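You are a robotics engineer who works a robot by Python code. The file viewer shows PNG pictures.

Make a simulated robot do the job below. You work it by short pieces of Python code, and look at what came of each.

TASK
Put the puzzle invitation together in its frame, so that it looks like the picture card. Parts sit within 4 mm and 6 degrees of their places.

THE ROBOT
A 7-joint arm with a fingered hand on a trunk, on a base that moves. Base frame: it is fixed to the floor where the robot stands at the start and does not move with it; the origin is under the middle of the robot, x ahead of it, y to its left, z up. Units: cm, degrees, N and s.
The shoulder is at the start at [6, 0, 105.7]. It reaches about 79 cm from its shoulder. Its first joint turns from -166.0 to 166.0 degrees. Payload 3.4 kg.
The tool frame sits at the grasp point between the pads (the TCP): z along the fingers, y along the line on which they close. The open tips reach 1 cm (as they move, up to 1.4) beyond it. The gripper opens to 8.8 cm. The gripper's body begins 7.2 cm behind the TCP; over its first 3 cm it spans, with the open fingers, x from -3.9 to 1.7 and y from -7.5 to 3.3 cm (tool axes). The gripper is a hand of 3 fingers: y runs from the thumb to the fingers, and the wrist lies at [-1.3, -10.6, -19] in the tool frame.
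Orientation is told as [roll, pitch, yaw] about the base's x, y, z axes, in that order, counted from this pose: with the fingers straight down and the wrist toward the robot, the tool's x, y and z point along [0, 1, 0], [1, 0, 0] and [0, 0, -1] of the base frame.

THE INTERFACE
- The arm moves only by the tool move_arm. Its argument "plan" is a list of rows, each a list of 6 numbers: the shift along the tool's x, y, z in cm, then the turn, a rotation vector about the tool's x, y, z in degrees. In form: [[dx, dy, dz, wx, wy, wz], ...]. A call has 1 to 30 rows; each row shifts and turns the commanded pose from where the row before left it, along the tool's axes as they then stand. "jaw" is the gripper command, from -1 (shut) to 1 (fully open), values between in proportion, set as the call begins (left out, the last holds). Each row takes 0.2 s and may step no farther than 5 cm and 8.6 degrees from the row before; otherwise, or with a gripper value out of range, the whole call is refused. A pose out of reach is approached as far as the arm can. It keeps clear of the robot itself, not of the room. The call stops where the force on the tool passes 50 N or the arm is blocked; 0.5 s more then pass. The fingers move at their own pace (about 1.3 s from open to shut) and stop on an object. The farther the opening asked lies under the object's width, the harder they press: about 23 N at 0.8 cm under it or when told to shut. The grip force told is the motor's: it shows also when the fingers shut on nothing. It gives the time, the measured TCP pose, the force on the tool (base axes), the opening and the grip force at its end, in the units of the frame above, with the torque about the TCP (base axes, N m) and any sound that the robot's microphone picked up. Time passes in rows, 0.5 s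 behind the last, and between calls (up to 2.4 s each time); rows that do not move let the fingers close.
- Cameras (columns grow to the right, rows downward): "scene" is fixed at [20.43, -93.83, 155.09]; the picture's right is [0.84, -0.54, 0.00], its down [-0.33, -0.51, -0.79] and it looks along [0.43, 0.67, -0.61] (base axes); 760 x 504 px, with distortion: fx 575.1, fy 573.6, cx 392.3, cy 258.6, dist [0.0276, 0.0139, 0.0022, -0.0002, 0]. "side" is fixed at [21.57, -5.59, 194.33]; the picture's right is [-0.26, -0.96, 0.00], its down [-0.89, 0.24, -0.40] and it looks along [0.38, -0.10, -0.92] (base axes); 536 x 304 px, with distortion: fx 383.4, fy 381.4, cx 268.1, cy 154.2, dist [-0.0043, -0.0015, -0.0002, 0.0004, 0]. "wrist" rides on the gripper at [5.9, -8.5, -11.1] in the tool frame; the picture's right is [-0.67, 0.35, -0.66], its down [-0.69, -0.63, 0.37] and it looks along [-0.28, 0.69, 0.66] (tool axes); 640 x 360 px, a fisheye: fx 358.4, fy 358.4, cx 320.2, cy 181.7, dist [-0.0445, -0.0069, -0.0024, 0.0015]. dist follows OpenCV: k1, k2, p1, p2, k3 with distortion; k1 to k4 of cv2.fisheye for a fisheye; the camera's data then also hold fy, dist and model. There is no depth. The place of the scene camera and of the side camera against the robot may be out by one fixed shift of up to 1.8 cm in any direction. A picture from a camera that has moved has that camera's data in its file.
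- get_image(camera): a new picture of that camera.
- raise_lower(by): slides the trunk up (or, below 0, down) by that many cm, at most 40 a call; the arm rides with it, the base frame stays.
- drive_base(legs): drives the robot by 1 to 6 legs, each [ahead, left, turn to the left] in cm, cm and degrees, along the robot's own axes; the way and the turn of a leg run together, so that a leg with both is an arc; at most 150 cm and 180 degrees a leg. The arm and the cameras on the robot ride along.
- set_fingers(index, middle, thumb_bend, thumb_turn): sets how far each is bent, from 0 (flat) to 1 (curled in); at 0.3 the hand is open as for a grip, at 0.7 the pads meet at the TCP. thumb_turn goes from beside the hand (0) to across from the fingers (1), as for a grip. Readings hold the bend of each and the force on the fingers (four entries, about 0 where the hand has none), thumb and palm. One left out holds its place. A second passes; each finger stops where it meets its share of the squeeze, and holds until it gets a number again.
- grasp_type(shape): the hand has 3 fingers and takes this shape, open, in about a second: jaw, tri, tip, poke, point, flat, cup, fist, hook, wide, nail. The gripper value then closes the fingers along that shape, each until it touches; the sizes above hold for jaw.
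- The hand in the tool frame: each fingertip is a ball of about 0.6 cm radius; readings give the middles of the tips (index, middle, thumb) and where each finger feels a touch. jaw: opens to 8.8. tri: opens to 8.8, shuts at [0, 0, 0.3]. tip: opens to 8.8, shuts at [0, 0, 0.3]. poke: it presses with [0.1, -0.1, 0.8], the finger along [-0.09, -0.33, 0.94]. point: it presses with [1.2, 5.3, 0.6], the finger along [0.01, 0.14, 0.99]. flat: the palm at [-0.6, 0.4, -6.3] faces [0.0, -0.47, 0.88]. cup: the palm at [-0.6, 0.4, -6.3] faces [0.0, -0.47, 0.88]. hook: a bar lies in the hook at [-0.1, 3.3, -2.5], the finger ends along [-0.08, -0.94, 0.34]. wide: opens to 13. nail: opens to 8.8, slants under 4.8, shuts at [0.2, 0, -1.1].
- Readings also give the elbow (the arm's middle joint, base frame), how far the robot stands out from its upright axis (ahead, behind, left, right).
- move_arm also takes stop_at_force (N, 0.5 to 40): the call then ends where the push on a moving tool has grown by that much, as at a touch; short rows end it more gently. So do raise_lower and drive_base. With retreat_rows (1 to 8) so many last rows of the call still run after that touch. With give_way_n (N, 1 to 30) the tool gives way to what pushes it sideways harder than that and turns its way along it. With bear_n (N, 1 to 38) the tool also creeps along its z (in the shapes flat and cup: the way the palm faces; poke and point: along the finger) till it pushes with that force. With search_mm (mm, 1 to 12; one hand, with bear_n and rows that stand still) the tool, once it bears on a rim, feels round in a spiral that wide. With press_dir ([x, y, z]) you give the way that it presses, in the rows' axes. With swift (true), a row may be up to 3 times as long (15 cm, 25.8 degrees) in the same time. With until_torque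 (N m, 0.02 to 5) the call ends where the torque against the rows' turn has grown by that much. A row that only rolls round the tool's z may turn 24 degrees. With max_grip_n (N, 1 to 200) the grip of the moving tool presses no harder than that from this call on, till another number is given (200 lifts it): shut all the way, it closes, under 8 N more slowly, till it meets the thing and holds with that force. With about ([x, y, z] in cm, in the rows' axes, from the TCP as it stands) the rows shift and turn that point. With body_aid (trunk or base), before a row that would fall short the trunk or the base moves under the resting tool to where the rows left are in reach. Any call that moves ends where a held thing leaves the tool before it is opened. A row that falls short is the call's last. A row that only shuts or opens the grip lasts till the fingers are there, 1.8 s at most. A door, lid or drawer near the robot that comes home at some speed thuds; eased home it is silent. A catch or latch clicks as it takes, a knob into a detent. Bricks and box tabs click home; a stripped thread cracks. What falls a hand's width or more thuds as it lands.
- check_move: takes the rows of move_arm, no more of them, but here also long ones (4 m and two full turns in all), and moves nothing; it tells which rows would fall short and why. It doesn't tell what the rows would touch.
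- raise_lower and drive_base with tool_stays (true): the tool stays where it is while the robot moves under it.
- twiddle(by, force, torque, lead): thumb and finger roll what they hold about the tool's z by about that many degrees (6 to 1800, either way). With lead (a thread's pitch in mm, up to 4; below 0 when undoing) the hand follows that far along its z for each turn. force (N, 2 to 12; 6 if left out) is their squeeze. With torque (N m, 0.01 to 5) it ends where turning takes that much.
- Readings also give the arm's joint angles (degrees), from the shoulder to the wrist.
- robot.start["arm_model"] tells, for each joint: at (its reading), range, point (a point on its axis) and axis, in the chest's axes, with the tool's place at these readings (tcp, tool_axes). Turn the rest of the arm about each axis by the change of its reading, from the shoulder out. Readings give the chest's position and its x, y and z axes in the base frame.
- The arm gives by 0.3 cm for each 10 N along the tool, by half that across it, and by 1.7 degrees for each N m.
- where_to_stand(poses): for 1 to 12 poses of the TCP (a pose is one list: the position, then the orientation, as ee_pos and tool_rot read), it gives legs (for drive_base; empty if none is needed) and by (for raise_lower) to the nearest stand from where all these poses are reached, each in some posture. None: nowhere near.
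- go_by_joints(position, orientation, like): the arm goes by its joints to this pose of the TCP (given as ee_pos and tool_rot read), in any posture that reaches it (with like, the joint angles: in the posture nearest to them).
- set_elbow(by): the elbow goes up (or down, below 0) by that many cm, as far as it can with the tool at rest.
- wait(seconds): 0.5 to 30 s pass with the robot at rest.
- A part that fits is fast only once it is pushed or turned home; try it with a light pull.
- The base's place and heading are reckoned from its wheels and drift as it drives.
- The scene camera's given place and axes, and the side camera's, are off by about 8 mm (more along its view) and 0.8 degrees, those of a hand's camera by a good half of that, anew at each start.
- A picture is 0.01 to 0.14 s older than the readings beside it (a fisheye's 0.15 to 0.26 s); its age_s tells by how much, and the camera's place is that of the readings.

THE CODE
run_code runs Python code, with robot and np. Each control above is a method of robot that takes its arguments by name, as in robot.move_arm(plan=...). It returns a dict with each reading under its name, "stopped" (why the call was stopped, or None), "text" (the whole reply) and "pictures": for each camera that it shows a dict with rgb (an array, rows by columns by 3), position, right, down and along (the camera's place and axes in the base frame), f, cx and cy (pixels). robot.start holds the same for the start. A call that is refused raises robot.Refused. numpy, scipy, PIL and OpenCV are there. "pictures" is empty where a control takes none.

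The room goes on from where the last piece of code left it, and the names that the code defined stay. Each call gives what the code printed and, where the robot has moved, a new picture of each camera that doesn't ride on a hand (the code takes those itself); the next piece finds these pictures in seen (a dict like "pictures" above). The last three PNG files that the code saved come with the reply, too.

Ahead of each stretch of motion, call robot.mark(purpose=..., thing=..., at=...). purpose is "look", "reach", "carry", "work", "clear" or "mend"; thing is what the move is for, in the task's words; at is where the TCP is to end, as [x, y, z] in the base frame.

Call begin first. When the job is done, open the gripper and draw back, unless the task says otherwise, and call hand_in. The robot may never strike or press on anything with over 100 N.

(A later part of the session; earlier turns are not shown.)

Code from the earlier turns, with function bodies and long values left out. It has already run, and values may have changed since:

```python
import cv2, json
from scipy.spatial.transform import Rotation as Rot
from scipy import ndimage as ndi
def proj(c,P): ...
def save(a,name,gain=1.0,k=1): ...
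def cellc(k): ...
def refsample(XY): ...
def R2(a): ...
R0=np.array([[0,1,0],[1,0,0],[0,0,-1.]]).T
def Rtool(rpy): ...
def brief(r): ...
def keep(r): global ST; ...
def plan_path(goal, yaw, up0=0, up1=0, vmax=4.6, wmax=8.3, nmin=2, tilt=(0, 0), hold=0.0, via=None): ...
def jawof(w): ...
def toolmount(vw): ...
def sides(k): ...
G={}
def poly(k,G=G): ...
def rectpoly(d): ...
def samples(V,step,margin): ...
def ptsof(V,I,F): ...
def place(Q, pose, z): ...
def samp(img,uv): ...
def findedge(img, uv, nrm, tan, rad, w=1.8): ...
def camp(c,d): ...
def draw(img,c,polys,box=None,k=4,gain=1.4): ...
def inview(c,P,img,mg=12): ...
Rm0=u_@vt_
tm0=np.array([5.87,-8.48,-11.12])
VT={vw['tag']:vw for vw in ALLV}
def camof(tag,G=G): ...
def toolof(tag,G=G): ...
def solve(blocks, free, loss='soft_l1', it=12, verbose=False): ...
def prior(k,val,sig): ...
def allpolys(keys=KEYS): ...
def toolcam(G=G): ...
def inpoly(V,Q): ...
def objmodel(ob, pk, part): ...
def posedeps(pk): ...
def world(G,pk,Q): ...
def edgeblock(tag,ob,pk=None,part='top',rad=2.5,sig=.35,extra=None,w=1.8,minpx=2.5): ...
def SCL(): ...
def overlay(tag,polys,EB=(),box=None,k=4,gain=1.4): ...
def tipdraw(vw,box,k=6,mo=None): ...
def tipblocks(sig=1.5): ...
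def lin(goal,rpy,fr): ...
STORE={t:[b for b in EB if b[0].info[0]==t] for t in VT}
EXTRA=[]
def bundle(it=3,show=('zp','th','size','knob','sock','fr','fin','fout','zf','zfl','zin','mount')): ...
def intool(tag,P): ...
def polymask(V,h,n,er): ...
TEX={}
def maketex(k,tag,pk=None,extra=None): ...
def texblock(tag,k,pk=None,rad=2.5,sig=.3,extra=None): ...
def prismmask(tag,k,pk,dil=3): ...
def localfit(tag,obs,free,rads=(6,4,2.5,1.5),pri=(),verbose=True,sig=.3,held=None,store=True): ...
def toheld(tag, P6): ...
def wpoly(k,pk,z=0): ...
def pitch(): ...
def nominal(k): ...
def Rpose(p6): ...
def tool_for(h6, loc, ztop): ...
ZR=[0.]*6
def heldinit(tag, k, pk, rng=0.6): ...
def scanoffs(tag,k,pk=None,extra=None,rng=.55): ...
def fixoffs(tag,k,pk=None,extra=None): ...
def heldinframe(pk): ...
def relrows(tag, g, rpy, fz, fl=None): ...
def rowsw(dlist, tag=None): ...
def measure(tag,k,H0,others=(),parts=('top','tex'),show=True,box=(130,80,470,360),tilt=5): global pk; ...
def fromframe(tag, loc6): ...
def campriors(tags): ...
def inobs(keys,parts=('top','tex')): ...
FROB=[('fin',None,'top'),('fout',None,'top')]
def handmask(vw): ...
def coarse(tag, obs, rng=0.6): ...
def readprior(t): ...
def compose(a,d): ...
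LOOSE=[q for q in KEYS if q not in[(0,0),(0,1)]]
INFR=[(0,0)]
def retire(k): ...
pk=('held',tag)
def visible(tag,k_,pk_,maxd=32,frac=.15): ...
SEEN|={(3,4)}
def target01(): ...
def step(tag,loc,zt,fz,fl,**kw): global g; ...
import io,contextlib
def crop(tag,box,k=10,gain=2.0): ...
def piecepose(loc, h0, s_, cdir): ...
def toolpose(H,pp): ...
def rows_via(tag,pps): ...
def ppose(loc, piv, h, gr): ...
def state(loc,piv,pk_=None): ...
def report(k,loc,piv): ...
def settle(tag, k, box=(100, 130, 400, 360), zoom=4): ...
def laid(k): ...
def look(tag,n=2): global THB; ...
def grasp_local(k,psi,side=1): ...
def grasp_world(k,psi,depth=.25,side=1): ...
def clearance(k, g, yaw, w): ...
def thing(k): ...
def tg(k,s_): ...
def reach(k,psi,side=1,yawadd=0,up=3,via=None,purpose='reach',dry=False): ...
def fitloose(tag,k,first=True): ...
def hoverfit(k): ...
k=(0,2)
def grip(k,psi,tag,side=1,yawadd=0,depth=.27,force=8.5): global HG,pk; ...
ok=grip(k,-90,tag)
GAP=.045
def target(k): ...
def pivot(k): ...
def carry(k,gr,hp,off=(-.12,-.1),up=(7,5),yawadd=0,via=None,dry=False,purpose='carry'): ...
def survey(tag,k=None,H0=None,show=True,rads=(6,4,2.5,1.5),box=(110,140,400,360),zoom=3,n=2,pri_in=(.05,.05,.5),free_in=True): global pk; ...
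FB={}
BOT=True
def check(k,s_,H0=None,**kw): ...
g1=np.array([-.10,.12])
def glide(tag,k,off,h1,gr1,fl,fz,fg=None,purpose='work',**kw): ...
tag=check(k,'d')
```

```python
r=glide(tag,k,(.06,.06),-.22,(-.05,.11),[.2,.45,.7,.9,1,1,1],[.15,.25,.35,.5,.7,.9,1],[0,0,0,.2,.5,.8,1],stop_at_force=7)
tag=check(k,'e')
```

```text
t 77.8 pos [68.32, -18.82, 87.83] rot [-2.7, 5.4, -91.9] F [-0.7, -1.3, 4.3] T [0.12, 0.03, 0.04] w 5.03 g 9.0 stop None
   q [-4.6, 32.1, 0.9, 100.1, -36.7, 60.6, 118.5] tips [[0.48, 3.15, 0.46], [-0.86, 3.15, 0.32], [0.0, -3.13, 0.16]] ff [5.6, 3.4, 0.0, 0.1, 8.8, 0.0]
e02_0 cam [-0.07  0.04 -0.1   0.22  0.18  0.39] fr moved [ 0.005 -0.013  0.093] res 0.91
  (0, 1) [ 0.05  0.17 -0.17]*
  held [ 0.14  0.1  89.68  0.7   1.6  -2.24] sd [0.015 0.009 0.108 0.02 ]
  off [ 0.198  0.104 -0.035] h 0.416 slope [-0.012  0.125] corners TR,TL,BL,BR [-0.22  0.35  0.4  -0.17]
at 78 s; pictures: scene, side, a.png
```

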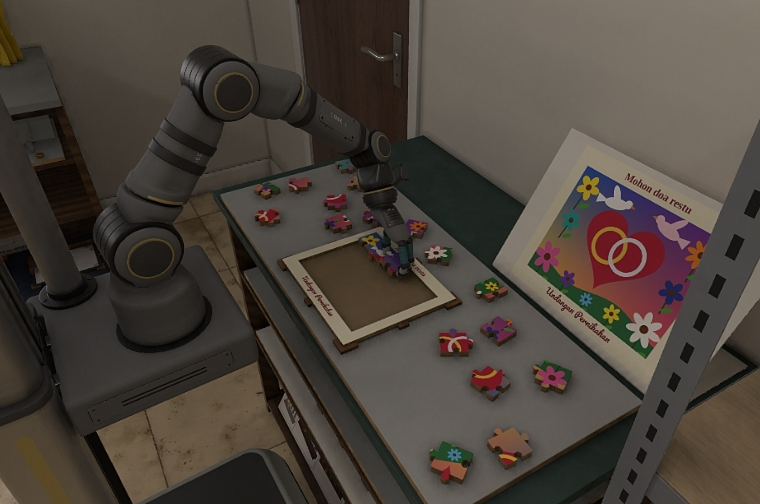

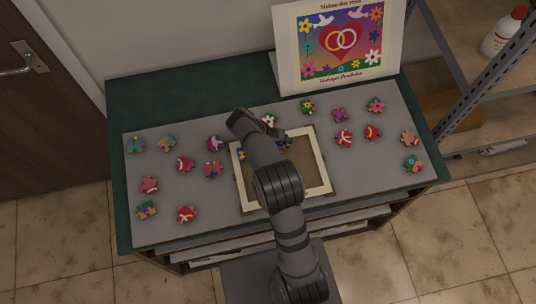

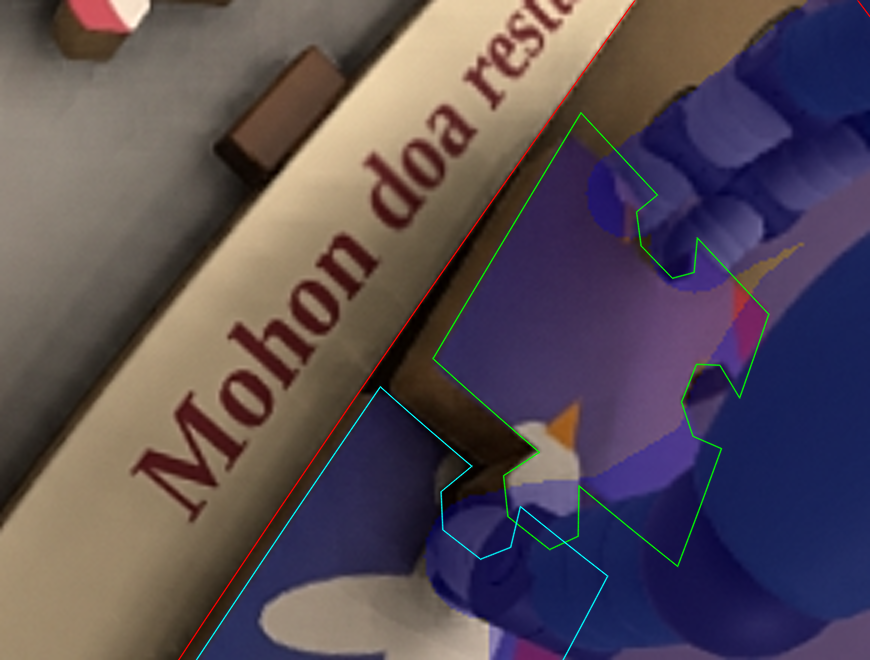

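```python
def retire2(k):
    old=('old',k,len([q for q in G if q[0]=='old'])); G[old]=G[k].copy()
    def wrapb(b):
        fn,deps,rob=b
        if k not in deps: return b
        def f2(G):
            sv=G[k]; G[k]=G[old]
            try: return fn(G)
            finally: G[k]=sv
        if hasattr(fn,'info'): f2.info=fn.info
        return (f2,[old if d==k else d for d in deps],rob)
    return old,wrapb
late=['c01c','c01d','c01g','c01h','c01i','c01j','r01','h02_0','c02_0','d02_0','e02_0']
frnow=G['fr'].copy(); fr_early=np.array([61.48,-18.892,-2.019])
for t in list(STORE):
    if t in('c01e','c01f0','c01f1','c01f2'): STORE.pop(t)
G['fr']=fr_early.copy(); o_,wb=retire2('fr'); FKEY={'early':o_}
for t in STORE:
    if t not in late: STORE[t]=[wb(b) for b in STORE[t]]
for t in late:
    if t in FB: STORE[t]=FB[t]
    G['fr']=fr_early.copy() if t not in FB else frnow.copy(); o_,wb=retire2('fr'); FKEY[t]=o_; STORE[t]=[wb(b) for b in STORE[t]]
    EXTRA.append((lambda G,o=o_:(G[o]-G[FKEY['early']])/[.08,.08,.3],[o_,FKEY['early']],0))
sd=bundle(it=4); G['zin']=G['zf']+.58
for t,o in FKEY.items(): print(t,np.round(G[o]-G[FKEY['early']],3),np.round(sd[o],3),np.round(G['cam',t]-readprior(t),2) if t in VT else '')
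for t in('r01','d02_0','e02_0'): print(t,[(b[0].info[1],len(b[0].info[3]),round(float(np.sqrt(np.mean(np.minimum(b[0](G)**2,4)))),2)) for b in STORE[t]])
G['fr']=G[FKEY['e02_0']].copy()
save(overlay('e02_0',allpolys([(0,4),(3,4),(3,3)]),STORE['e02_0'],(0,0,480,360),3),'a.png')
```

```text
rms 0.45415731284170124 n 21889 it 3
zp [86.602] [0.031]
th [1.187] [0.002]
size [4.346 4.538] [0.002 0.002]
knob [0.345 0.614 0.569 0.33  0.945] [0.003 0.003 0.005 0.005 0.001]
sock [0.46  0.64  0.55  0.345 0.945] [0.003 0.003 0.005 0.005 0.001]
fin [17.597 22.999] [0.015 0.016]
fout [22.744 26.96 ] [0.017 0.017]
zf [86.609] [0.031]
mount [-0.07   0.677  0.265 -0.364  0.274 -0.409] [0.018 0.017 0.029 0.029 0.029 0.056]
early [0. 0. 0.] [0.016 0.016 0.05 ] 
c01c [-0.002 -0.007  0.119] [0.018 0.031 0.065] [-0.02 -0.15  0.04 -0.13 -0.01  0.01]
c01d [-0.002  0.002  0.12 ] [0.018 0.03  0.064] [-0.02 -0.1  -0.02 -0.09 -0.04  0.1 ]
c01g [-0.003  0.023  0.162] [0.018 0.033 0.065] [-0.02 -0.05 -0.08 -0.14  0.    0.03]
c01h [0.002 0.013 0.163] [0.018 0.031 0.062] [-0.1  -0.09  0.02 -0.08  0.05  0.09]
c01i [0.001 0.027 0.163] [0.018 0.031 0.064] [ 0.03  0.01  0.01 -0.09 -0.01  0.09]
c01j [0.016 0.029 0.128] [0.018 0.03  0.064] [ 0.03  0.05 -0.01 -0.17  0.07  0.07]
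r01 [0.031 0.007 0.075] [0.018 0.028 0.062] [-0.01 -0.04 -0.27  0.4   0.07  0.11]
h02_0 [ 0.001  0.036 -0.08 ] [0.082 0.018 0.062] [ 0.06  0.02  0.01  0.31 -0.11 -0.05]
c02_0 [0.034 0.035 0.144] [0.018 0.031 0.09 ] [-0.03  0.04 -0.06 -0.05 -0.18  0.05]
d02_0 [0.032 0.044 0.15 ] [0.018 0.032 0.089] [ 0.   -0.06  0.01 -0.11 -0.16  0.07]
e02_0 [0.039 0.026 0.124] [0.018 0.032 0.088] [-0.05  0.08 -0.11  0.23  0.32  0.15]
r01 [('fin', 144, 0.28), ('fout', 271, 0.32), ((0, 4), 117, 0.53), ((3, 3), 22, 1.33), ((3, 4), 123, 0.87)]
d02_0 [('fin', 107, 0.25), ('fout', 261, 0.36), ((3, 4), 149, 0.89)]
e02_0 [('fin', 112, 0.33), ('fout', 269, 0.35), ((3, 4), 152, 0.85)]
at 78 s; pictures: a.png
```

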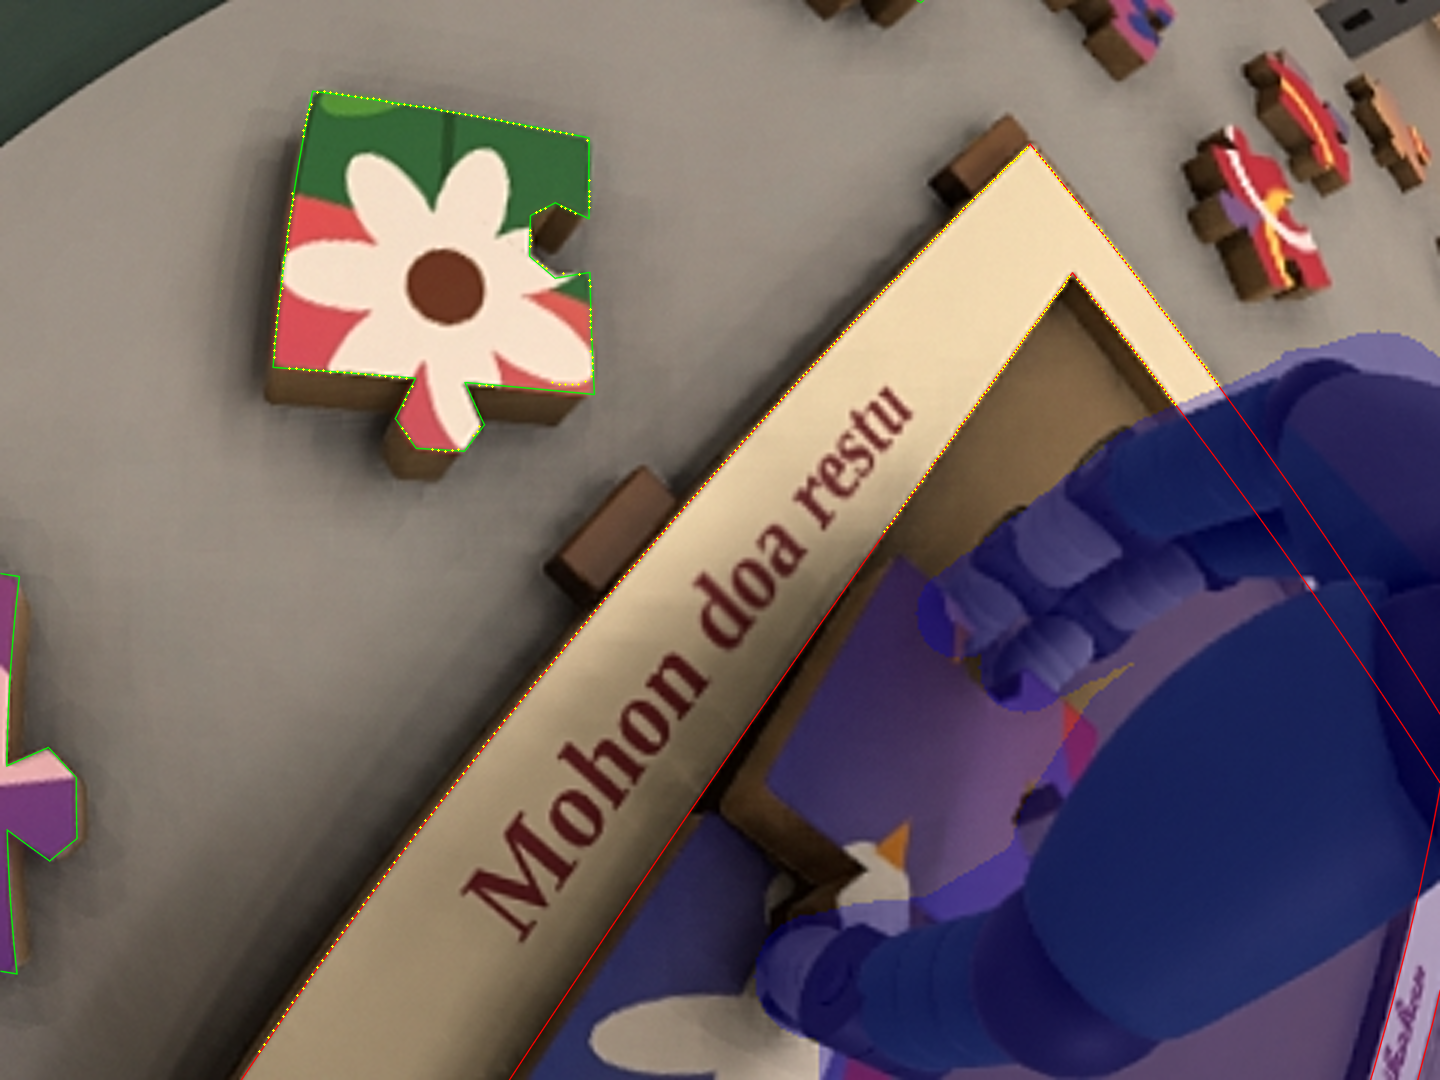

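```python
import inspect
def edgeblock(tag,ob,pk=None,part='top',rad=2.5,sig=.35,extra=None,w=1.8,minpx=2.5):
    vw=VT[tag]; img=vw['img']; c=camof(tag); pk=pk or ob
    if 'hm' not in vw: vw['hm']=handmask(vw)
    pf,wf,deps=objmodel(ob,pk,part); V=pf(G); isf=ob in('fin','fout')
    dist=np.linalg.norm(wf(G,V).mean(0)-c['t']); pxs=dist/c['f']
    I,F=samples(V,max(.1,2*pxs),max(.12,2.2*pxs)); Q,t=ptsof(V,I,F); n=np.c_[t[:,1],-t[:,0]]
    if ob=='fin': n=-n
    P=wf(G,Q); uv=proj(c,P); tu=proj(c,wf(G,Q+t*.02))-uv; sc=np.linalg.norm(tu,axis=1)/.02; tu/=np.linalg.norm(tu,axis=1)[:,None]
    nu=np.c_[tu[:,1],-tu[:,0]]; nu*=np.sign(np.sum(nu*(proj(c,wf(G,Q+n*.02))-uv),1))[:,None]
    el=np.linalg.norm(V[(I+1)%len(V)]-V[I],axis=1)*sc
    ok=(uv>7).all(1)&(uv[:,0]<img.shape[1]-8)&(uv[:,1]<img.shape[0]-8)&((P-c['t'])@c['R'][:,2]>0)&(el>minpx)
    iu=np.clip(np.round(uv).astype(int),0,[img.shape[1]-1,img.shape[0]-1]); hm=vw['hm'] if extra is None else vw['hm']|extra
    ok&=hm[iu[:,1],iu[:,0]]==0
    if ob=='fin' and INFR:   # hidden by laid pieces
        vd=c['t']-P; X=P+vd*((G['zin'][0]-P[:,2])/vd[:,2])[:,None]; Xf=(X[:,:2]-G['fr'][:2])@R2(G['fr'][2])
        for q in INFR: ok&=~(np.abs(Xf-G['in',q][:2])<G['size']/2+.12).all(1)
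    if part!='top':
        nw=wf(G,Q+n)-P; vd=c['t']-P; 
        top=proj(c,P+[0,0,1.]); ok&=(np.sum(nw*vd,1)>0)&(np.abs(np.sum((top-uv)*nu,1))>6)
        if not isf: ok&=el/sc>1.0
        if pk[0]=='held' and INFR:
            Pf=(P[:,:2]-G['fr'][:2])@R2(G['fr'][2]); ok&=~((np.abs(Pf)<G['fout']/2).all(1)&(P[:,2]<G['zin'][0]+.15))
    if pk[0]=='in':          # edges shared with a laid neighbour are only hairlines
        nm=np.concatenate([[q_]*(7 if sg else 1) for q_,_,_,sg,_ in sides(ob)])[I]; r_,c_=ob
        for q_,nb in(('T',(r_-1,c_)),('B',(r_+1,c_)),('L',(r_,c_-1)),('R',(r_,c_+1))):
            if nb in INFR: ok&=nm!=q_
    if ok.sum()<3: return None
    I,F,Q,n,uv,nu,tu=[a[ok] for a in(I,F,Q,n,uv,nu,tu)]
    d,ok,ci,co=findedge(img,uv,nu,tu,rad,w)
    if isf and part=='top': ok&=(ci.sum(1)>co.sum(1))&(ci[:,2]>.52*ci[:,0])&(ci[:,2]<.9*ci[:,0])&(ci[:,1]>.78*ci[:,0])&(ci[:,0]>40)
    elif part=='top':
        e=refsample((Q-n*np.maximum(.12,2*pxs))[None]+cellc(ob))[0]
        e=e/e.sum(1)[:,None]; a=ci/(ci.sum(1)[:,None]+1e-6); ok&=np.abs(e-a).sum(1)<.22
    else: ok&=(ci[:,2]<.6*ci[:,0])&(ci[:,1]>.55*ci[:,0])
    if ok.sum()<3: return None
    I,F,nu=I[ok],F[ok],nu[ok]; mpt=uv[ok]+nu*d[ok,None]
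    def fn(G): return np.sum((proj(camof(tag,G),wf(G,ptsof(pf(G),I,F)[0]))-mpt)*nu,1)/sig
    fn.info=(tag,ob,part,mpt,I)
    return (fn,deps+[('cam',tag),'mount'],1.5)
def findedge(img,uv,nrm,tan,rad,w=1.8):
    d=np.arange(-rad-w-1,rad+w+1.001,.2)
    pr=sum(samp(img,uv[:,None]+nrm[:,None]*d[None,:,None]+tan[:,None]*q) for q in(-.7,0,.7))/3
    gm=np.linalg.norm(ndi.gaussian_filter1d(pr,3,axis=1,order=1),axis=2)
    gm=gm*np.exp(-.5*(d/(rad*.9))**2)*(abs(d)<=rad)
    j=gm.argmax(1); ar=np.arange(len(j)); iw=int(round(w/.2))
    ci=np.mean([pr[ar,j-iw-q] for q in(0,2,4)],0); co=np.mean([pr[ar,j+iw+q] for q in(0,2,4)],0)
    dc=co-ci; con=np.linalg.norm(dc,axis=1)
    win=pr[ar[:,None],j[:,None]+np.arange(-iw,iw+1)[None]]
    a=np.einsum('ijk,ik->ij',win-ci[:,None],dc)/(con**2+1e-6)[:,None]
    off=np.linalg.norm(win-ci[:,None]-a[...,None]*dc[:,None],axis=2).max(1)/(con+1e-6)
    s_=np.sum(1-np.clip(a,-.3,1.3),1)*.2-(iw+.5)*.2
    ok=(con>np.clip(.09*(ci+co).sum(1)/2,7,14))&(off<.35)&(abs(s_)<.7)&(a.min(1)>-.45)&(a.max(1)<1.45)
    return d[j]+s_,ok,ci,co
# lettering on the frame as a landmark
_world=world
def world(G,pk,Q): return place(Q,G['fr'],G['zf'][0]) if pk=='fr' else _world(G,pk,Q)
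_posedeps=posedeps
def posedeps(pk): return ['zf'] if pk=='fr' else _posedeps(pk)
def frametex(tag,sgn,extra=None):
    vw=VT[tag]; c=camof(tag); hm=vw['hm'] if extra is None else vw['hm']|extra
    X,Y=np.meshgrid(np.arange(9.0,11.2,.02)*sgn,np.arange(-7.5,7.5,.02),indexing='ij'); Lb=np.stack([X,Y],-1); wf=lambda Q:place(Q,G['fr'],G['zf'][0])
    uv=proj(c,wf(Lb)).astype(np.float32); T=cv2.remap(vw['img'],uv[...,0],uv[...,1],cv2.INTER_CUBIC); M=1-cv2.remap(hm,uv[...,0],uv[...,1],cv2.INTER_NEAREST,borderValue=1)
    E=cv2.Canny(np.clip(cv2.GaussianBlur(T,(0,0),1.5),0,255).astype(np.uint8),25,45,L2gradient=True); Tg=T.sum(2)
    gy=ndi.gaussian_filter(Tg,2,order=(1,0))*sgn; gx=ndi.gaussian_filter(Tg,2,order=(0,1)); ii,jj=np.nonzero((E>0)&(M>0)); used=np.zeros(E.shape,np.uint8);Q=[];N=[]
    for i,j in zip(ii,jj):
        if not used[i,j]: cv2.circle(used,(int(j),int(i)),6,1,-1); Q.append(Lb[i,j]); N.append(np.array([gy[i,j],gx[i,j]])/np.hypot(gy[i,j],gx[i,j]))
    Q=np.array(Q);N=np.array(N); t=np.c_[-N[:,1],N[:,0]]
    uv=proj(c,wf(Q)); tu=proj(c,wf(Q+t*.02))-uv; tu/=np.linalg.norm(tu,axis=1)[:,None]; dn=(proj(c,wf(Q+N*.02))-uv)/.02
    nu=np.c_[tu[:,1],-tu[:,0]]; nu*=np.sign(np.sum(nu*dn,1))[:,None]
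    d,ok,ci,co=findedge(vw['img'],uv,nu,tu,1.5); ok&=np.linalg.norm(ci-co,axis=1)>25; Q=Q+N*(d/np.sum(nu*dn,1))[:,None]
    TEX['text',sgn]=(Q[ok],N[ok],(co-ci)[ok]); return ok.sum()
G['fr']=G[FKEY['c01i']].copy(); print(frametex('c01i',1)); G['fr']=G[FKEY['e02_0']].copy()
def survey(tag,k=None,H0=None,show=True,rads=(3,2,1.5),box=(110,140,400,360),zoom=3,n=2,pri_in=(.05,.05,.5),pri_h=(.3,.3,3,.07,1.2,1.2),inr=None):
    global pk,LASTB
    if tag not in VT: look(tag,n)
    lo=[q for q in LOOSE if q in SEEN and q!=k and visible(tag,q,q,25,.25)]; ins=[q for q in INFR if q!=k and visible(tag,q,('in',q),45)]
    base=FROB+[(q,q,'top') for q in lo]; held=None; txt=[(q,'fr','tex') for q in TEX if q[0]=='text']
    if k is not None: pk=('held',tag); G[pk]=np.array(H0,float); held=(k,pk)
    localfit(tag,base+inobs(ins),[],rads=(7,4),held=held,verbose=False,store=False)
    old={q:G['in',q].copy() for q in ins}; f0=G['fr'].copy(); free=[('in',q) for q in ins]; pri=[prior(('in',q),G['in',q],pri_in) for q in ins]
    if lo: free+=['fr']+lo; pri+=[prior('fr',f0,[.01,.01,.02])]+[prior(q,G[q],[.02,.02,.15]) for q in lo]
    localfit(tag,base+inobs(ins),free,rads=inr or (3,),held=held,pri=pri,verbose=False,store=False)
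    sd=localfit(tag,base+txt+inobs(ins),free,rads=(2,1.5),held=held,pri=pri,verbose=False,store=False)
    print(tag,'cam',np.round(G['cam',tag]-readprior(tag),2),'fr moved',np.round(G['fr']-f0,3))
    print('  '+'  '.join('%s %s%s'%(q,np.round(G['in',q]-nominal(q),2),'*' if np.abs(G['in',q]-old[q])[:2].max()>.04 else '') for q in ins))
    if k is not None:
        H0=np.array(H0,float); best=None; obs=[(k,pk,'top'),(k,pk,'tex'),(k,pk,'bot')]
        def hfit(rs):
            for rad in rs:
                B=[b for b in((texblock(tag,k,pk,rad,.3*max(1,rad/2)) if pt=='tex' else edgeblock(tag,k,pk,pt,rad=rad,sig=(.3 if pt=='top' else .5)*max(1,rad/2))) for _,_,pt in obs) if b]
                sd=solve(B+[prior(pk,H0,pri_h)],[pk],it=3)
            res=np.concatenate([b[0](G) for b in B]) if B else np.zeros(0); return np.sum(1/(1+res**2)),B,sd
        for dd in[(0,0,0),(.15,0,0),(-.15,0,0),(0,.12,0),(0,-.12,0),(0,0,2.5),(0,0,-2.5),(.3,0,0),(-.3,0,0)]:
            G[pk]=H0+np.r_[dd,0,0,0]; sc_,B,sd=hfit(rads)
            if best is None or sc_>best[0]: best=(sc_,G[pk].copy())
        G[pk]=best[1]; sc_,LASTB,sd=hfit((1.5,))
        print('  held',np.round(G[pk],2),'sd',np.round(sd[pk][:4],3),'score %.0f'%sc_,[(b[0].info[2],len(b[0].info[3])) for b in LASTB])
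    if show: save(overlay(tag,([(wpoly(k,pk),(0,255,0))] if k is not None else [])+[(wpoly(q,('in',q)),(0,255,255)) for q in ins]+[(place(rectpoly(G['fin']),G['fr'],G['zf'][0]),(255,0,0))],LASTB if k is not None else (),box,zoom,1.8),'a.png')
    return sd
for t in('c02_0','d02_0','e02_0'):
    survey(t,k,G['held','c02_0'].copy(),zoom=4,box=(160,150,400,360)); report(k,target(k),pivot(k))
```

```text
236
c02_0 cam [-0.02  0.02 -0.03  0.11  0.01  0.02] fr moved [0.001 0.004 0.012]
  (0, 1) [ 0.01  0.04 -0.6 ]*
  held [ 0.42 -0.09 88.64  0.12  0.34 -0.51] sd [0.011 0.006 0.075 0.014] score 121 [('top', 90), ('tex', 25), ('bot', 36)]
  off [-0.038 -0.168 -0.788] h 0.774 slope [-0.095  0.139] corners TR,TL,BL,BR [-0.14  0.48  0.9   0.27]
d02_0 cam [ 0.01 -0.08  0.04 -0.   -0.01  0.04] fr moved [-0.     0.002  0.001]
  (0, 1) [-0.    0.03 -0.49]
  held [ 0.47 -0.15 89.73  0.12  0.84  0.81] sd [0.013 0.008 0.081 0.017] score 91 [('top', 86), ('tex', 24)]
  off [-0.237 -0.166  1.44 ] h 0.034 slope [-0.123  0.134] corners TR,TL,BL,BR [-0.93 -0.33  0.21 -0.4 ]
e02_0 cam [-0.05  0.06 -0.07  0.46  0.47  0.14] fr moved [ 0.001 -0.    -0.002]
  (0, 1) [ 0.05  0.08 -0.16]*
  held [ 0.49 -0.13 89.95  0.22  2.39  3.62] sd [0.014 0.008 0.088 0.018] score 88 [('top', 80), ('tex', 24)]
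  off [-0.19  -0.148  0.803] h 0.027 slope [-0.118  0.144] corners TR,TL,BL,BR [-0.97 -0.33  0.19 -0.46]
at 78 s; pictures: a.png
```

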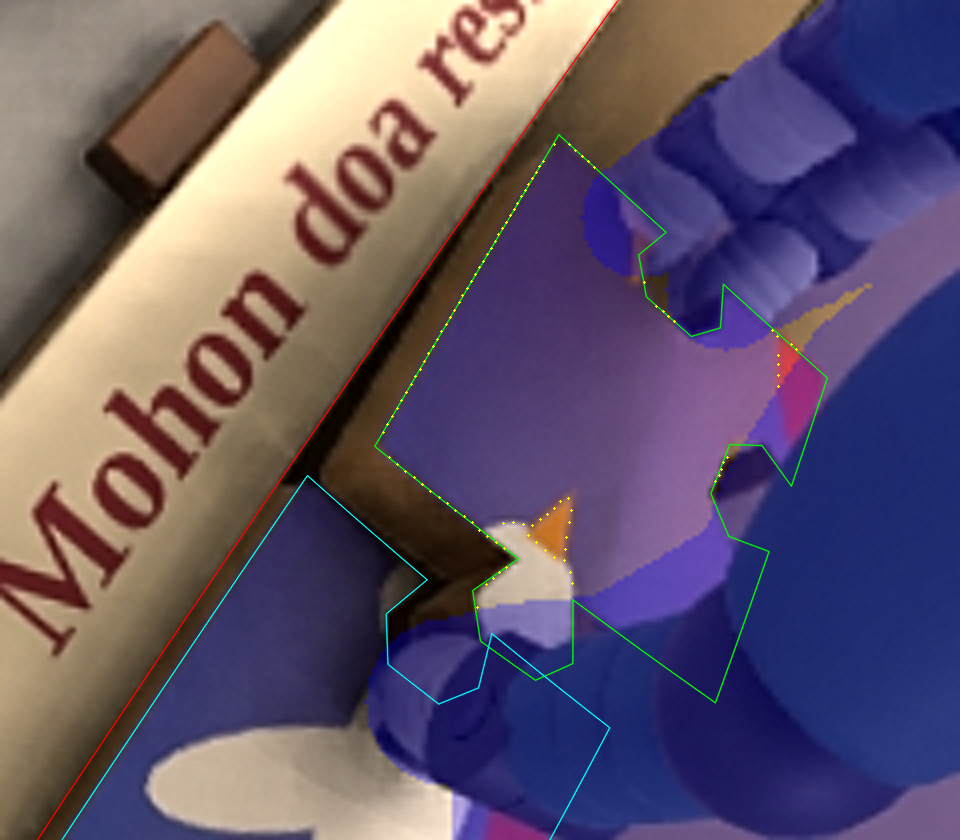

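```python
tag='e02_0'
r=glide(tag,k,(.1,.12),.26,(-.10,.13),[0,.2,.55,.85,1],[.7,1,1,1,1])
tag=check(k,'f',zoom=4,box=(160,150,400,360))
```

```text
t 79.1 pos [68.55, -18.24, 88.03] rot [-1.8, 4.5, -92.3] F [0.1, -1.8, 0.9] T [-0.03, 0.01, -0.01] w 5.03 g 8.7 stop None
   q [-5.8, 32.2, 0.6, 99.9, -37.4, 60.9, 120.5] tips [[0.48, 3.15, 0.46], [-0.86, 3.15, 0.32], [0.09, -3.1, 0.23]] ff [5.8, 3.0, 0.0, 0.1, 7.4, 0.1]
f02_0 cam [ 0.02 -0.16 -0.04  0.23  0.1   0.18] fr moved [0.006 0.009 0.005]
  (0, 1) [ 0.07  0.08 -0.05]
  held [ 0.51 -0.15 88.96  0.15  1.61  0.33] sd [0.015 0.009 0.088 0.018] score 87 [('top', 84), ('tex', 24)]
  off [ 0.251  0.14  -1.128] h 0.027 slope [-0.04   0.111] corners TR,TL,BL,BR [-0.61 -0.11  0.06 -0.44]
at 79 s; pictures: scene, side, a.png
```

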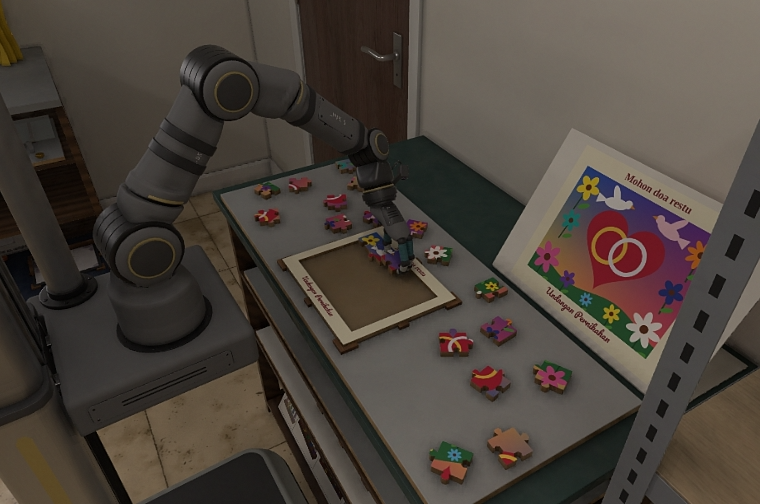

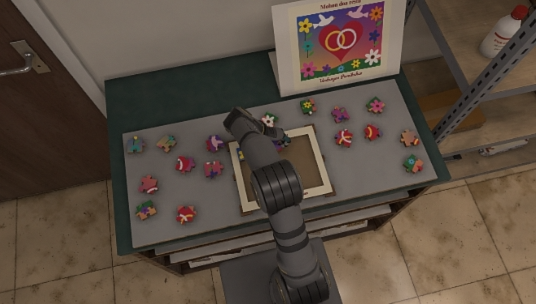

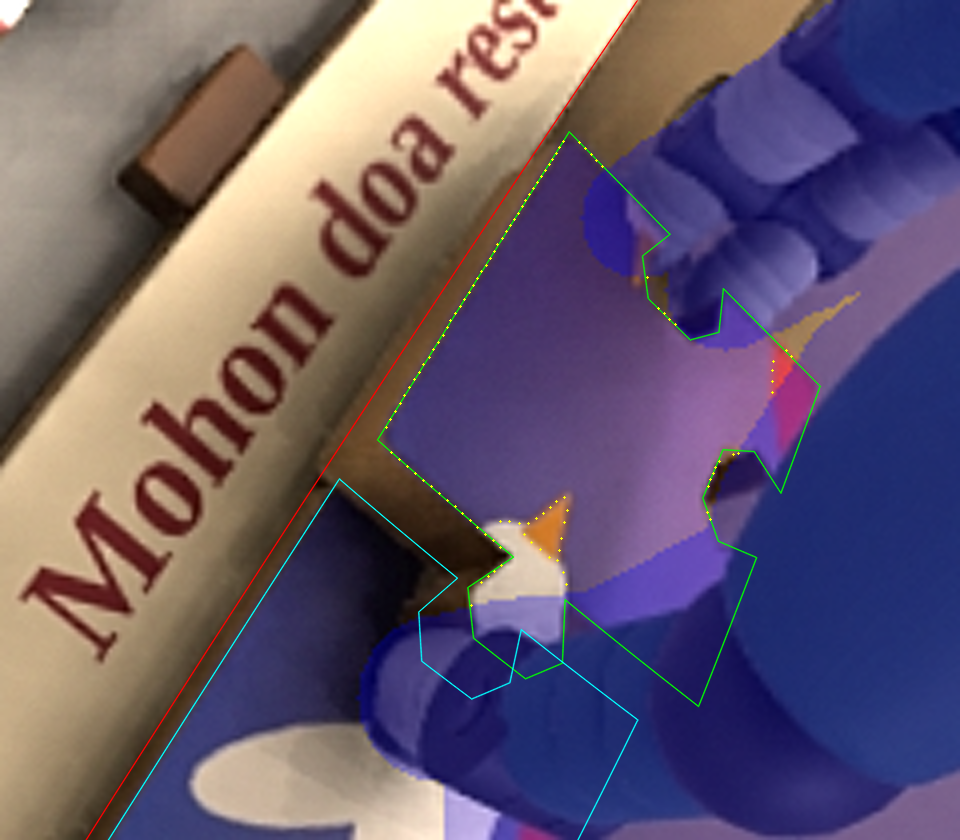

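```python
r=glide(tag,k,(-.14,-.08),.28,(-.17,.08),[0,.5,1,1],[.6,1,1,1],[0,.3,.8,1],purpose='mend')
def quiet(k,s_):
    with contextlib.redirect_stdout(io.StringIO()): t=check(k,s_,show=False)
    print(t,'held',np.round(G[pk],2),'tool',np.round(toolof(t)[1],3),end=''); report(k,target(k),pivot(k)); return t
tag=quiet(k,'w')
for i in range(2):
    r=keep(robot.wait(seconds=.5)); print(r['time'],r['fingertips'],r['finger forces'],r['mean force'] if 'mean force' in r else r['force']); tag=quiet(k,'w')
```

```text
t 80.6 pos [68.32, -18.56, 88.29] rot [-9.2, 2.9, -91.2] F [-1.1, -0.4, 0.7] T [0.01, -0.02, -0.03] w 5.01 g 8.2 stop None
   q [-5.5, 36.1, 1.2, 93.8, -36.2, 68.5, 113.7] tips [[0.48, 3.15, 0.46], [-0.86, 3.15, 0.32], [-0.09, -3.13, 0.21]] ff [4.9, 3.2, 0.0, 0.0, 8.2, 0.0]
w02_0 held [ 0.51 -0.17 90.2   0.15  1.72  1.49] tool [ 68.343 -18.525  88.122]  off [-0.267 -0.035  1.53 ] h 0.213 slope [-0.183  0.082] corners TR,TL,BL,BR [-0.66 -0.29  0.5   0.14]
81.1 [[0.48, 3.15, 0.46], [-0.86, 3.15, 0.32], [-0.09, -3.13, 0.21]] [5.0, 3.2, 0.0, 0.1, 8.1, 0.0] [-0.02, -0.08, -0.04]
w02_1 held [ 0.51 -0.17 90.23  0.16  1.72  1.48] tool [ 68.343 -18.529  88.12 ]  off [-0.266 -0.04   1.515] h 0.211 slope [-0.184  0.082] corners TR,TL,BL,BR [-0.66 -0.29  0.5   0.14]
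81.6 [[0.48, 3.15, 0.46], [-0.86, 3.15, 0.32], [0.03, -3.09, 0.24]] [5.1, 3.1, 0.0, 0.0, 8.1, 0.0] [-0.17, 0.21, -0.29]
w02_2 held [ 0.5  -0.16 89.97  0.16  1.74  1.48] tool [ 68.343 -18.53   88.12 ]  off [-0.245 -0.033  1.226] h 0.209 slope [-0.184  0.081] corners TR,TL,BL,BR [-0.66 -0.29  0.5   0.14]
at 82 s; pictures: scene, side
```

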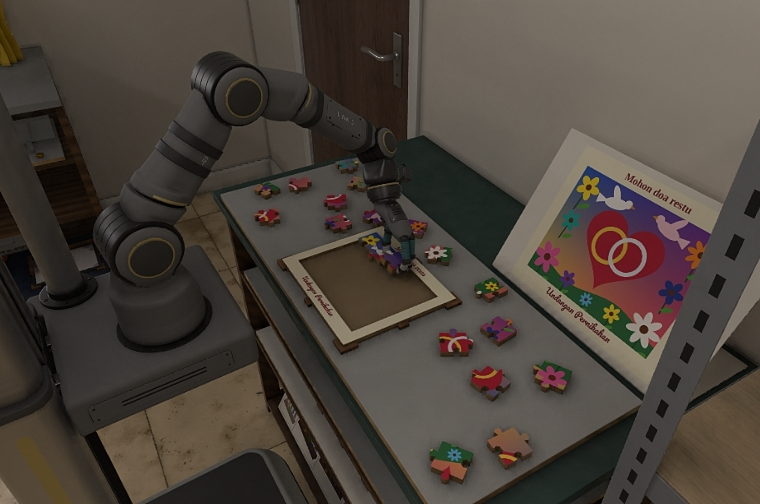

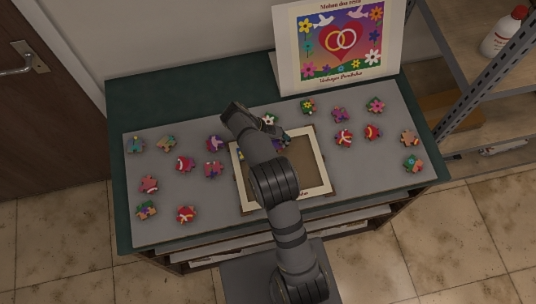

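```python
r=glide(tag,k,(.0,-.01),.12,(-.18,.085),[.4,.8,1],[.5,1,1])
tag=check(k,'x',zoom=4,box=(160,150,400,360))
```

```text
t 82.6 pos [68.6, -18.47, 87.95] rot [-8.8, 3.4, -91.7] F [0.7, -0.7, -0.4] T [0.01, 0.0, 0.0] w 5.01 g 8.8 stop None
   q [-5.2, 36.5, 1.2, 93.1, -35.8, 68.4, 113.6] tips [[0.48, 3.15, 0.46], [-0.86, 3.15, 0.32], [0.03, -3.09, 0.24]] ff [5.1, 3.1, 0.0, 0.0, 8.1, 0.1]
x02_0 cam [-0.04 -0.09  0.08 -0.14 -0.    0.1 ] fr moved [0.001 0.002 0.   ]
  (0, 1) [0.07 0.08 0.02]
  held [ 0.5  -0.16 89.96  0.16  1.75  1.42] sd [0.014 0.008 0.084 0.018] score 91 [('top', 84), ('tex', 24)]
  off [-0.062 -0.066  0.826] h 0.174 slope [-0.178  0.088] corners TR,TL,BL,BR [-0.71 -0.32  0.45  0.06]
at 83 s; pictures: scene, side, a.png
```

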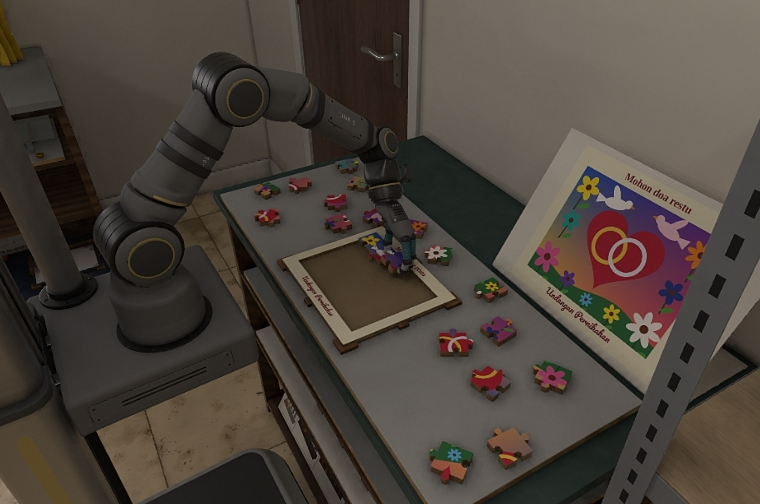

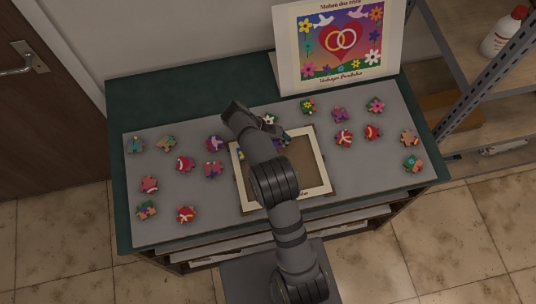

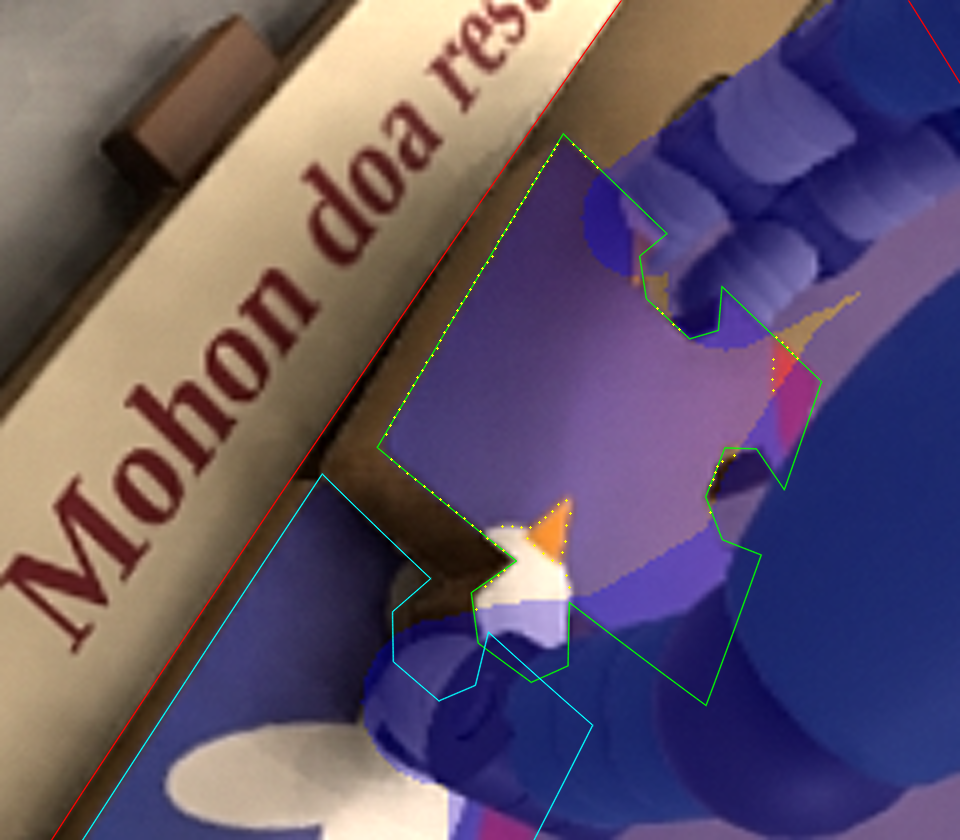

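```python
r=glide(tag,k,(.01,.0),-.22,(-.09,.10),[.7,1,1,1,1],[.1,.3,.55,.8,1],[0,.1,.4,.7,1],stop_at_force=4)
tag=check(k,'y',zoom=4,box=(160,150,400,360))
```

```text
t 84.4 pos [68.6, -18.61, 87.92] rot [-5.0, 3.8, -92.5] F [-0.2, 0.5, 2.4] T [0.16, 0.01, 0.05] w 5.01 g 8.5 stop stopped in row 5: the force on the tool changed by as much as was asked; the commanded pose now lies on the row's line, as far along as the tool got
   q [-5.8, 34.3, 0.5, 96.8, -36.4, 64.3, 117.4] tips [[0.48, 3.15, 0.46], [-0.86, 3.15, 0.32], [0.03, -3.09, 0.24]] ff [5.0, 2.8, 0.0, 0.1, 10.2, 0.0]
y02_0 cam [-0.05  0.01 -0.01  0.09 -0.17  0.1 ] fr moved [-0.001 -0.003 -0.003]
  (0, 1) [ 0.08  0.08 -0.06]
  held [ 0.5  -0.16 90.05  0.14  1.66  1.96] sd [0.013 0.008 0.081 0.017] score 92 [('top', 86), ('tex', 24)]
  off [ 0.035 -0.006  0.085] h -0.027 slope [-0.118  0.098] corners TR,TL,BL,BR [-0.81 -0.36  0.15 -0.3 ]
at 84 s; pictures: scene, side, a.png
```

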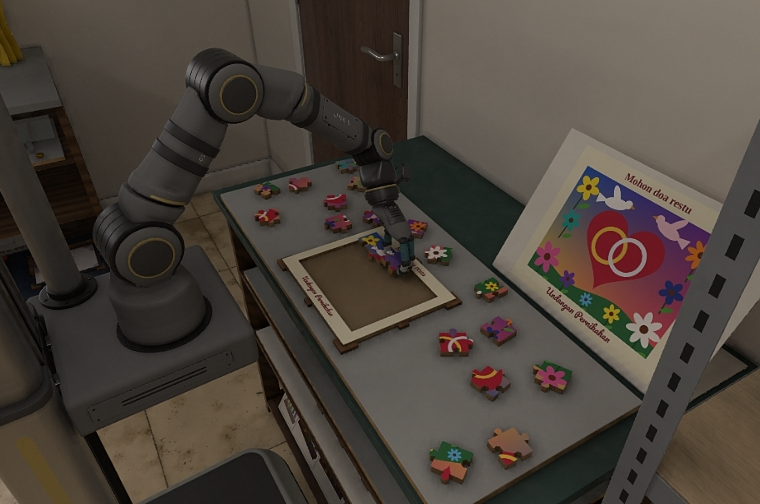

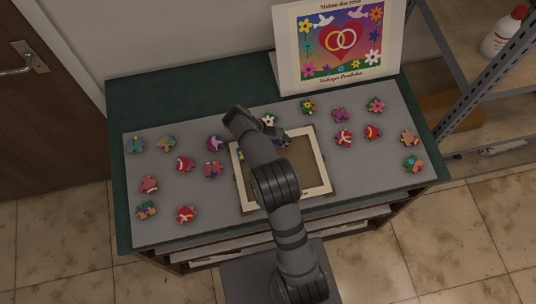

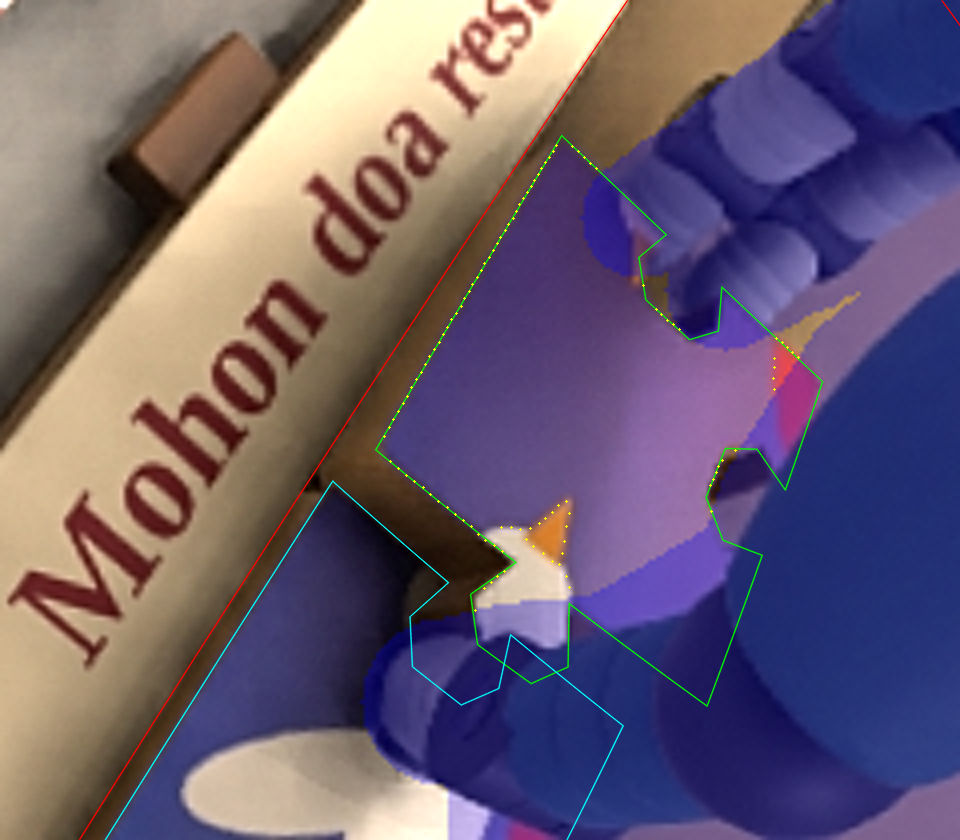

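```python
def release(k,tag,w=6.7,lift=2.2):
    R,p=toolof(tag); robot.mark(purpose='clear',thing=thing(k),at=(p+[0,0,lift]).tolist())
    e=Rot.from_matrix(R@R0.T).as_euler('xyz',degrees=True)
    rows=relrows(tag,p+[0,0,lift],[0,0,e[2]],[.0,.01,.03,.25,.65,1],[0,0,0,.2,.6,1])
    r=keep(robot.move_arm(plan=rows+[ZR],jaw=jawof(w))); brief(r)
    if 'sound' in r['text']: print([l for l in r['text'].split('\n') if 'sound' in l])
    return settle(k)
def settle(k,box=(100,130,400,360),zoom=3):
    tag=tg(k,'r'); look(tag); ins=[q for q in INFR if q!=k and visible(tag,q,('in',q),45)]
    localfit(tag,FROB+inobs(ins)+[(q,q,'top') for q in LOOSE if q in SEEN and q!=k and visible(tag,q,q)],[],rads=(7,4,2),verbose=False,store=False)
    n_=target(k); survey(tag,k,fromframe(tag,[n_[0],n_[1],n_[2],G['zin'][0]]),rads=(5,3,2,1.5),box=box,zoom=zoom,pri_h=(.3,.3,3,.2,3,3),inr=(5,3))
    hc=world(G,pk,np.c_[rectpoly(G['size']),np.zeros(4)])[:,2]-G['zin'][0]; print('  top corners over laid level',np.round(hc,2),'off nominal',np.round(heldinframe(pk)[:3]-nominal(k),2))
    if np.abs(hc).max()<.1 and LASTB and sum(len(b[0].info[3]) for b in LASTB)>40: laid(k); print('  LAID')
    return tag
tag=release(k,tag)
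```

```text
t 86.9 pos [68.52, -18.63, 89.93] rot [-0.6, -0.1, -92.2] F [-0.1, -1.3, -0.5] T [0.04, -0.01, -0.02] w 6.67 g 0.1 stop None
   q [-9.2, 30.6, -1.2, 100.3, -40.5, 64.1, 123.3] tips [[0.54, 3.96, 0.37], [-1.0, 3.99, 0.38], [0.05, -3.95, 0.18]] ff [0.0, 0.0, 0.1, 0.0, 0.1, 0.1]
r02_0 cam [ 0.12 -0.02 -0.4   0.77  0.74  0.09] fr moved [ 0.002  0.002 -0.003]
  (0, 1) [ 0.07  0.09 -0.22]
  held [ 0.34 -0.38 90.13 -2.38 -0.4  -1.61] sd [0.013 0.009 0.072 0.021] score 122 [('top', 128), ('tex', 34)]
  top corners over laid level [-0.05 -0.03 -0.05 -0.07] off nominal [ 0.03  0.13 -0.11]
  LAID
at 87 s; pictures: scene, side, a.png
```

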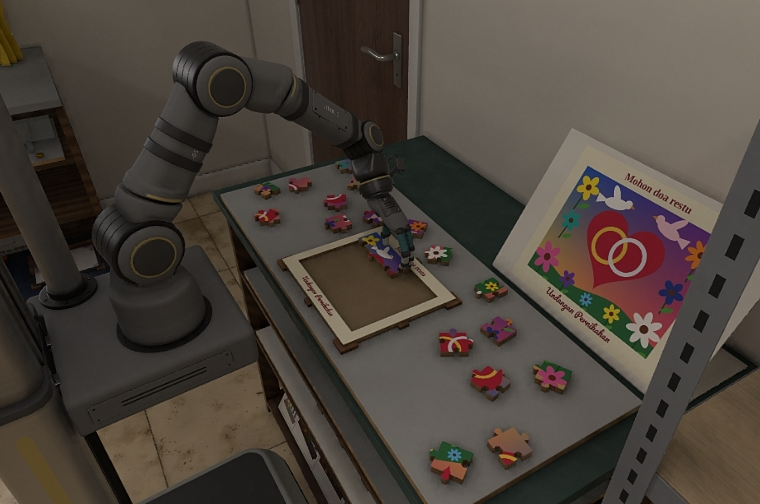

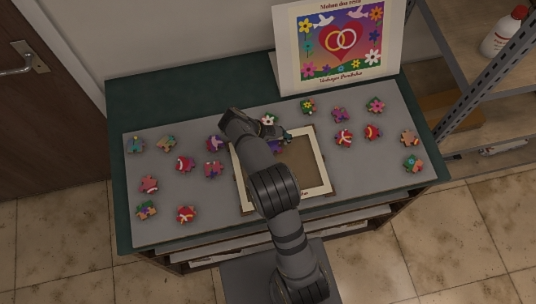

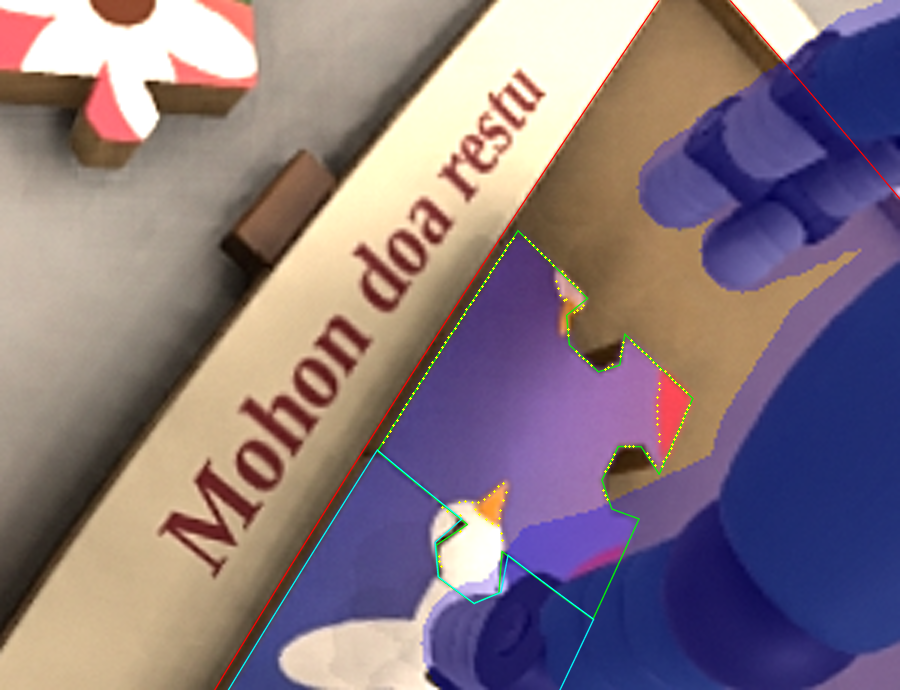

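```python
def readprior(t):
    c=VT[t]['cam']; st=VT[t]['st']; Rt=c['R']@Rm0.T; pt=c['t']-Rt@tm0; d=np.array(st['ee_pos'])-pt; w_=Rot.from_matrix(Rtool(st['tool_rot'])@Rt.T).as_rotvec(degrees=True)
    if np.linalg.norm(d)>.3 or np.linalg.norm(w_)>.55: return np.zeros(6)
    return .6*np.r_[d,w_]
k=(0,3)
if reach(k,0): tag=hoverfit(k); print(clearance(k,*grasp_world(k,0)[:2],6.7))
```

```text
to [74.03 -1.53 89.22] -70.9 rows 7 room [ 0.96 -0.39  3.23]
t 89.3 pos [74.07, -1.54, 89.07] rot [0.1, -0.4, -71.1] F [0.0, 0.5, 0.3] T [-0.03, 0.0, -0.01] w 6.66 g 0.0 stop None
   q [-23.6, 43.7, 5.0, 80.0, -43.6, 69.6, 119.2] tips [[0.54, 3.96, 0.37], [-1.0, 3.99, 0.38], [0.05, -3.95, 0.18]] ff [0.0, 0.0, 0.0, 0.0, 0.0, 0.0]
coarse [ 4.33 -0.    0.05]
offsets {('v', 0, 2): (0.06, 0.03, 2.43), ('h', 0, 3): (-0.24, -0.25, 3.62), ('v', 0, 3): (0.26, 0.25, 2.42)}
rms 0.5366864122799432 n 323 it 2
cam [-0.01  0.02 -0.08 -0.11  0.15 -0.15] piece [ 74.33  -1.71 -70.69] with [(0, 3), (0, 4)]
tex 114
[ 0.97 -0.38  3.21]
at 89 s; pictures: scene, side, a.png
```

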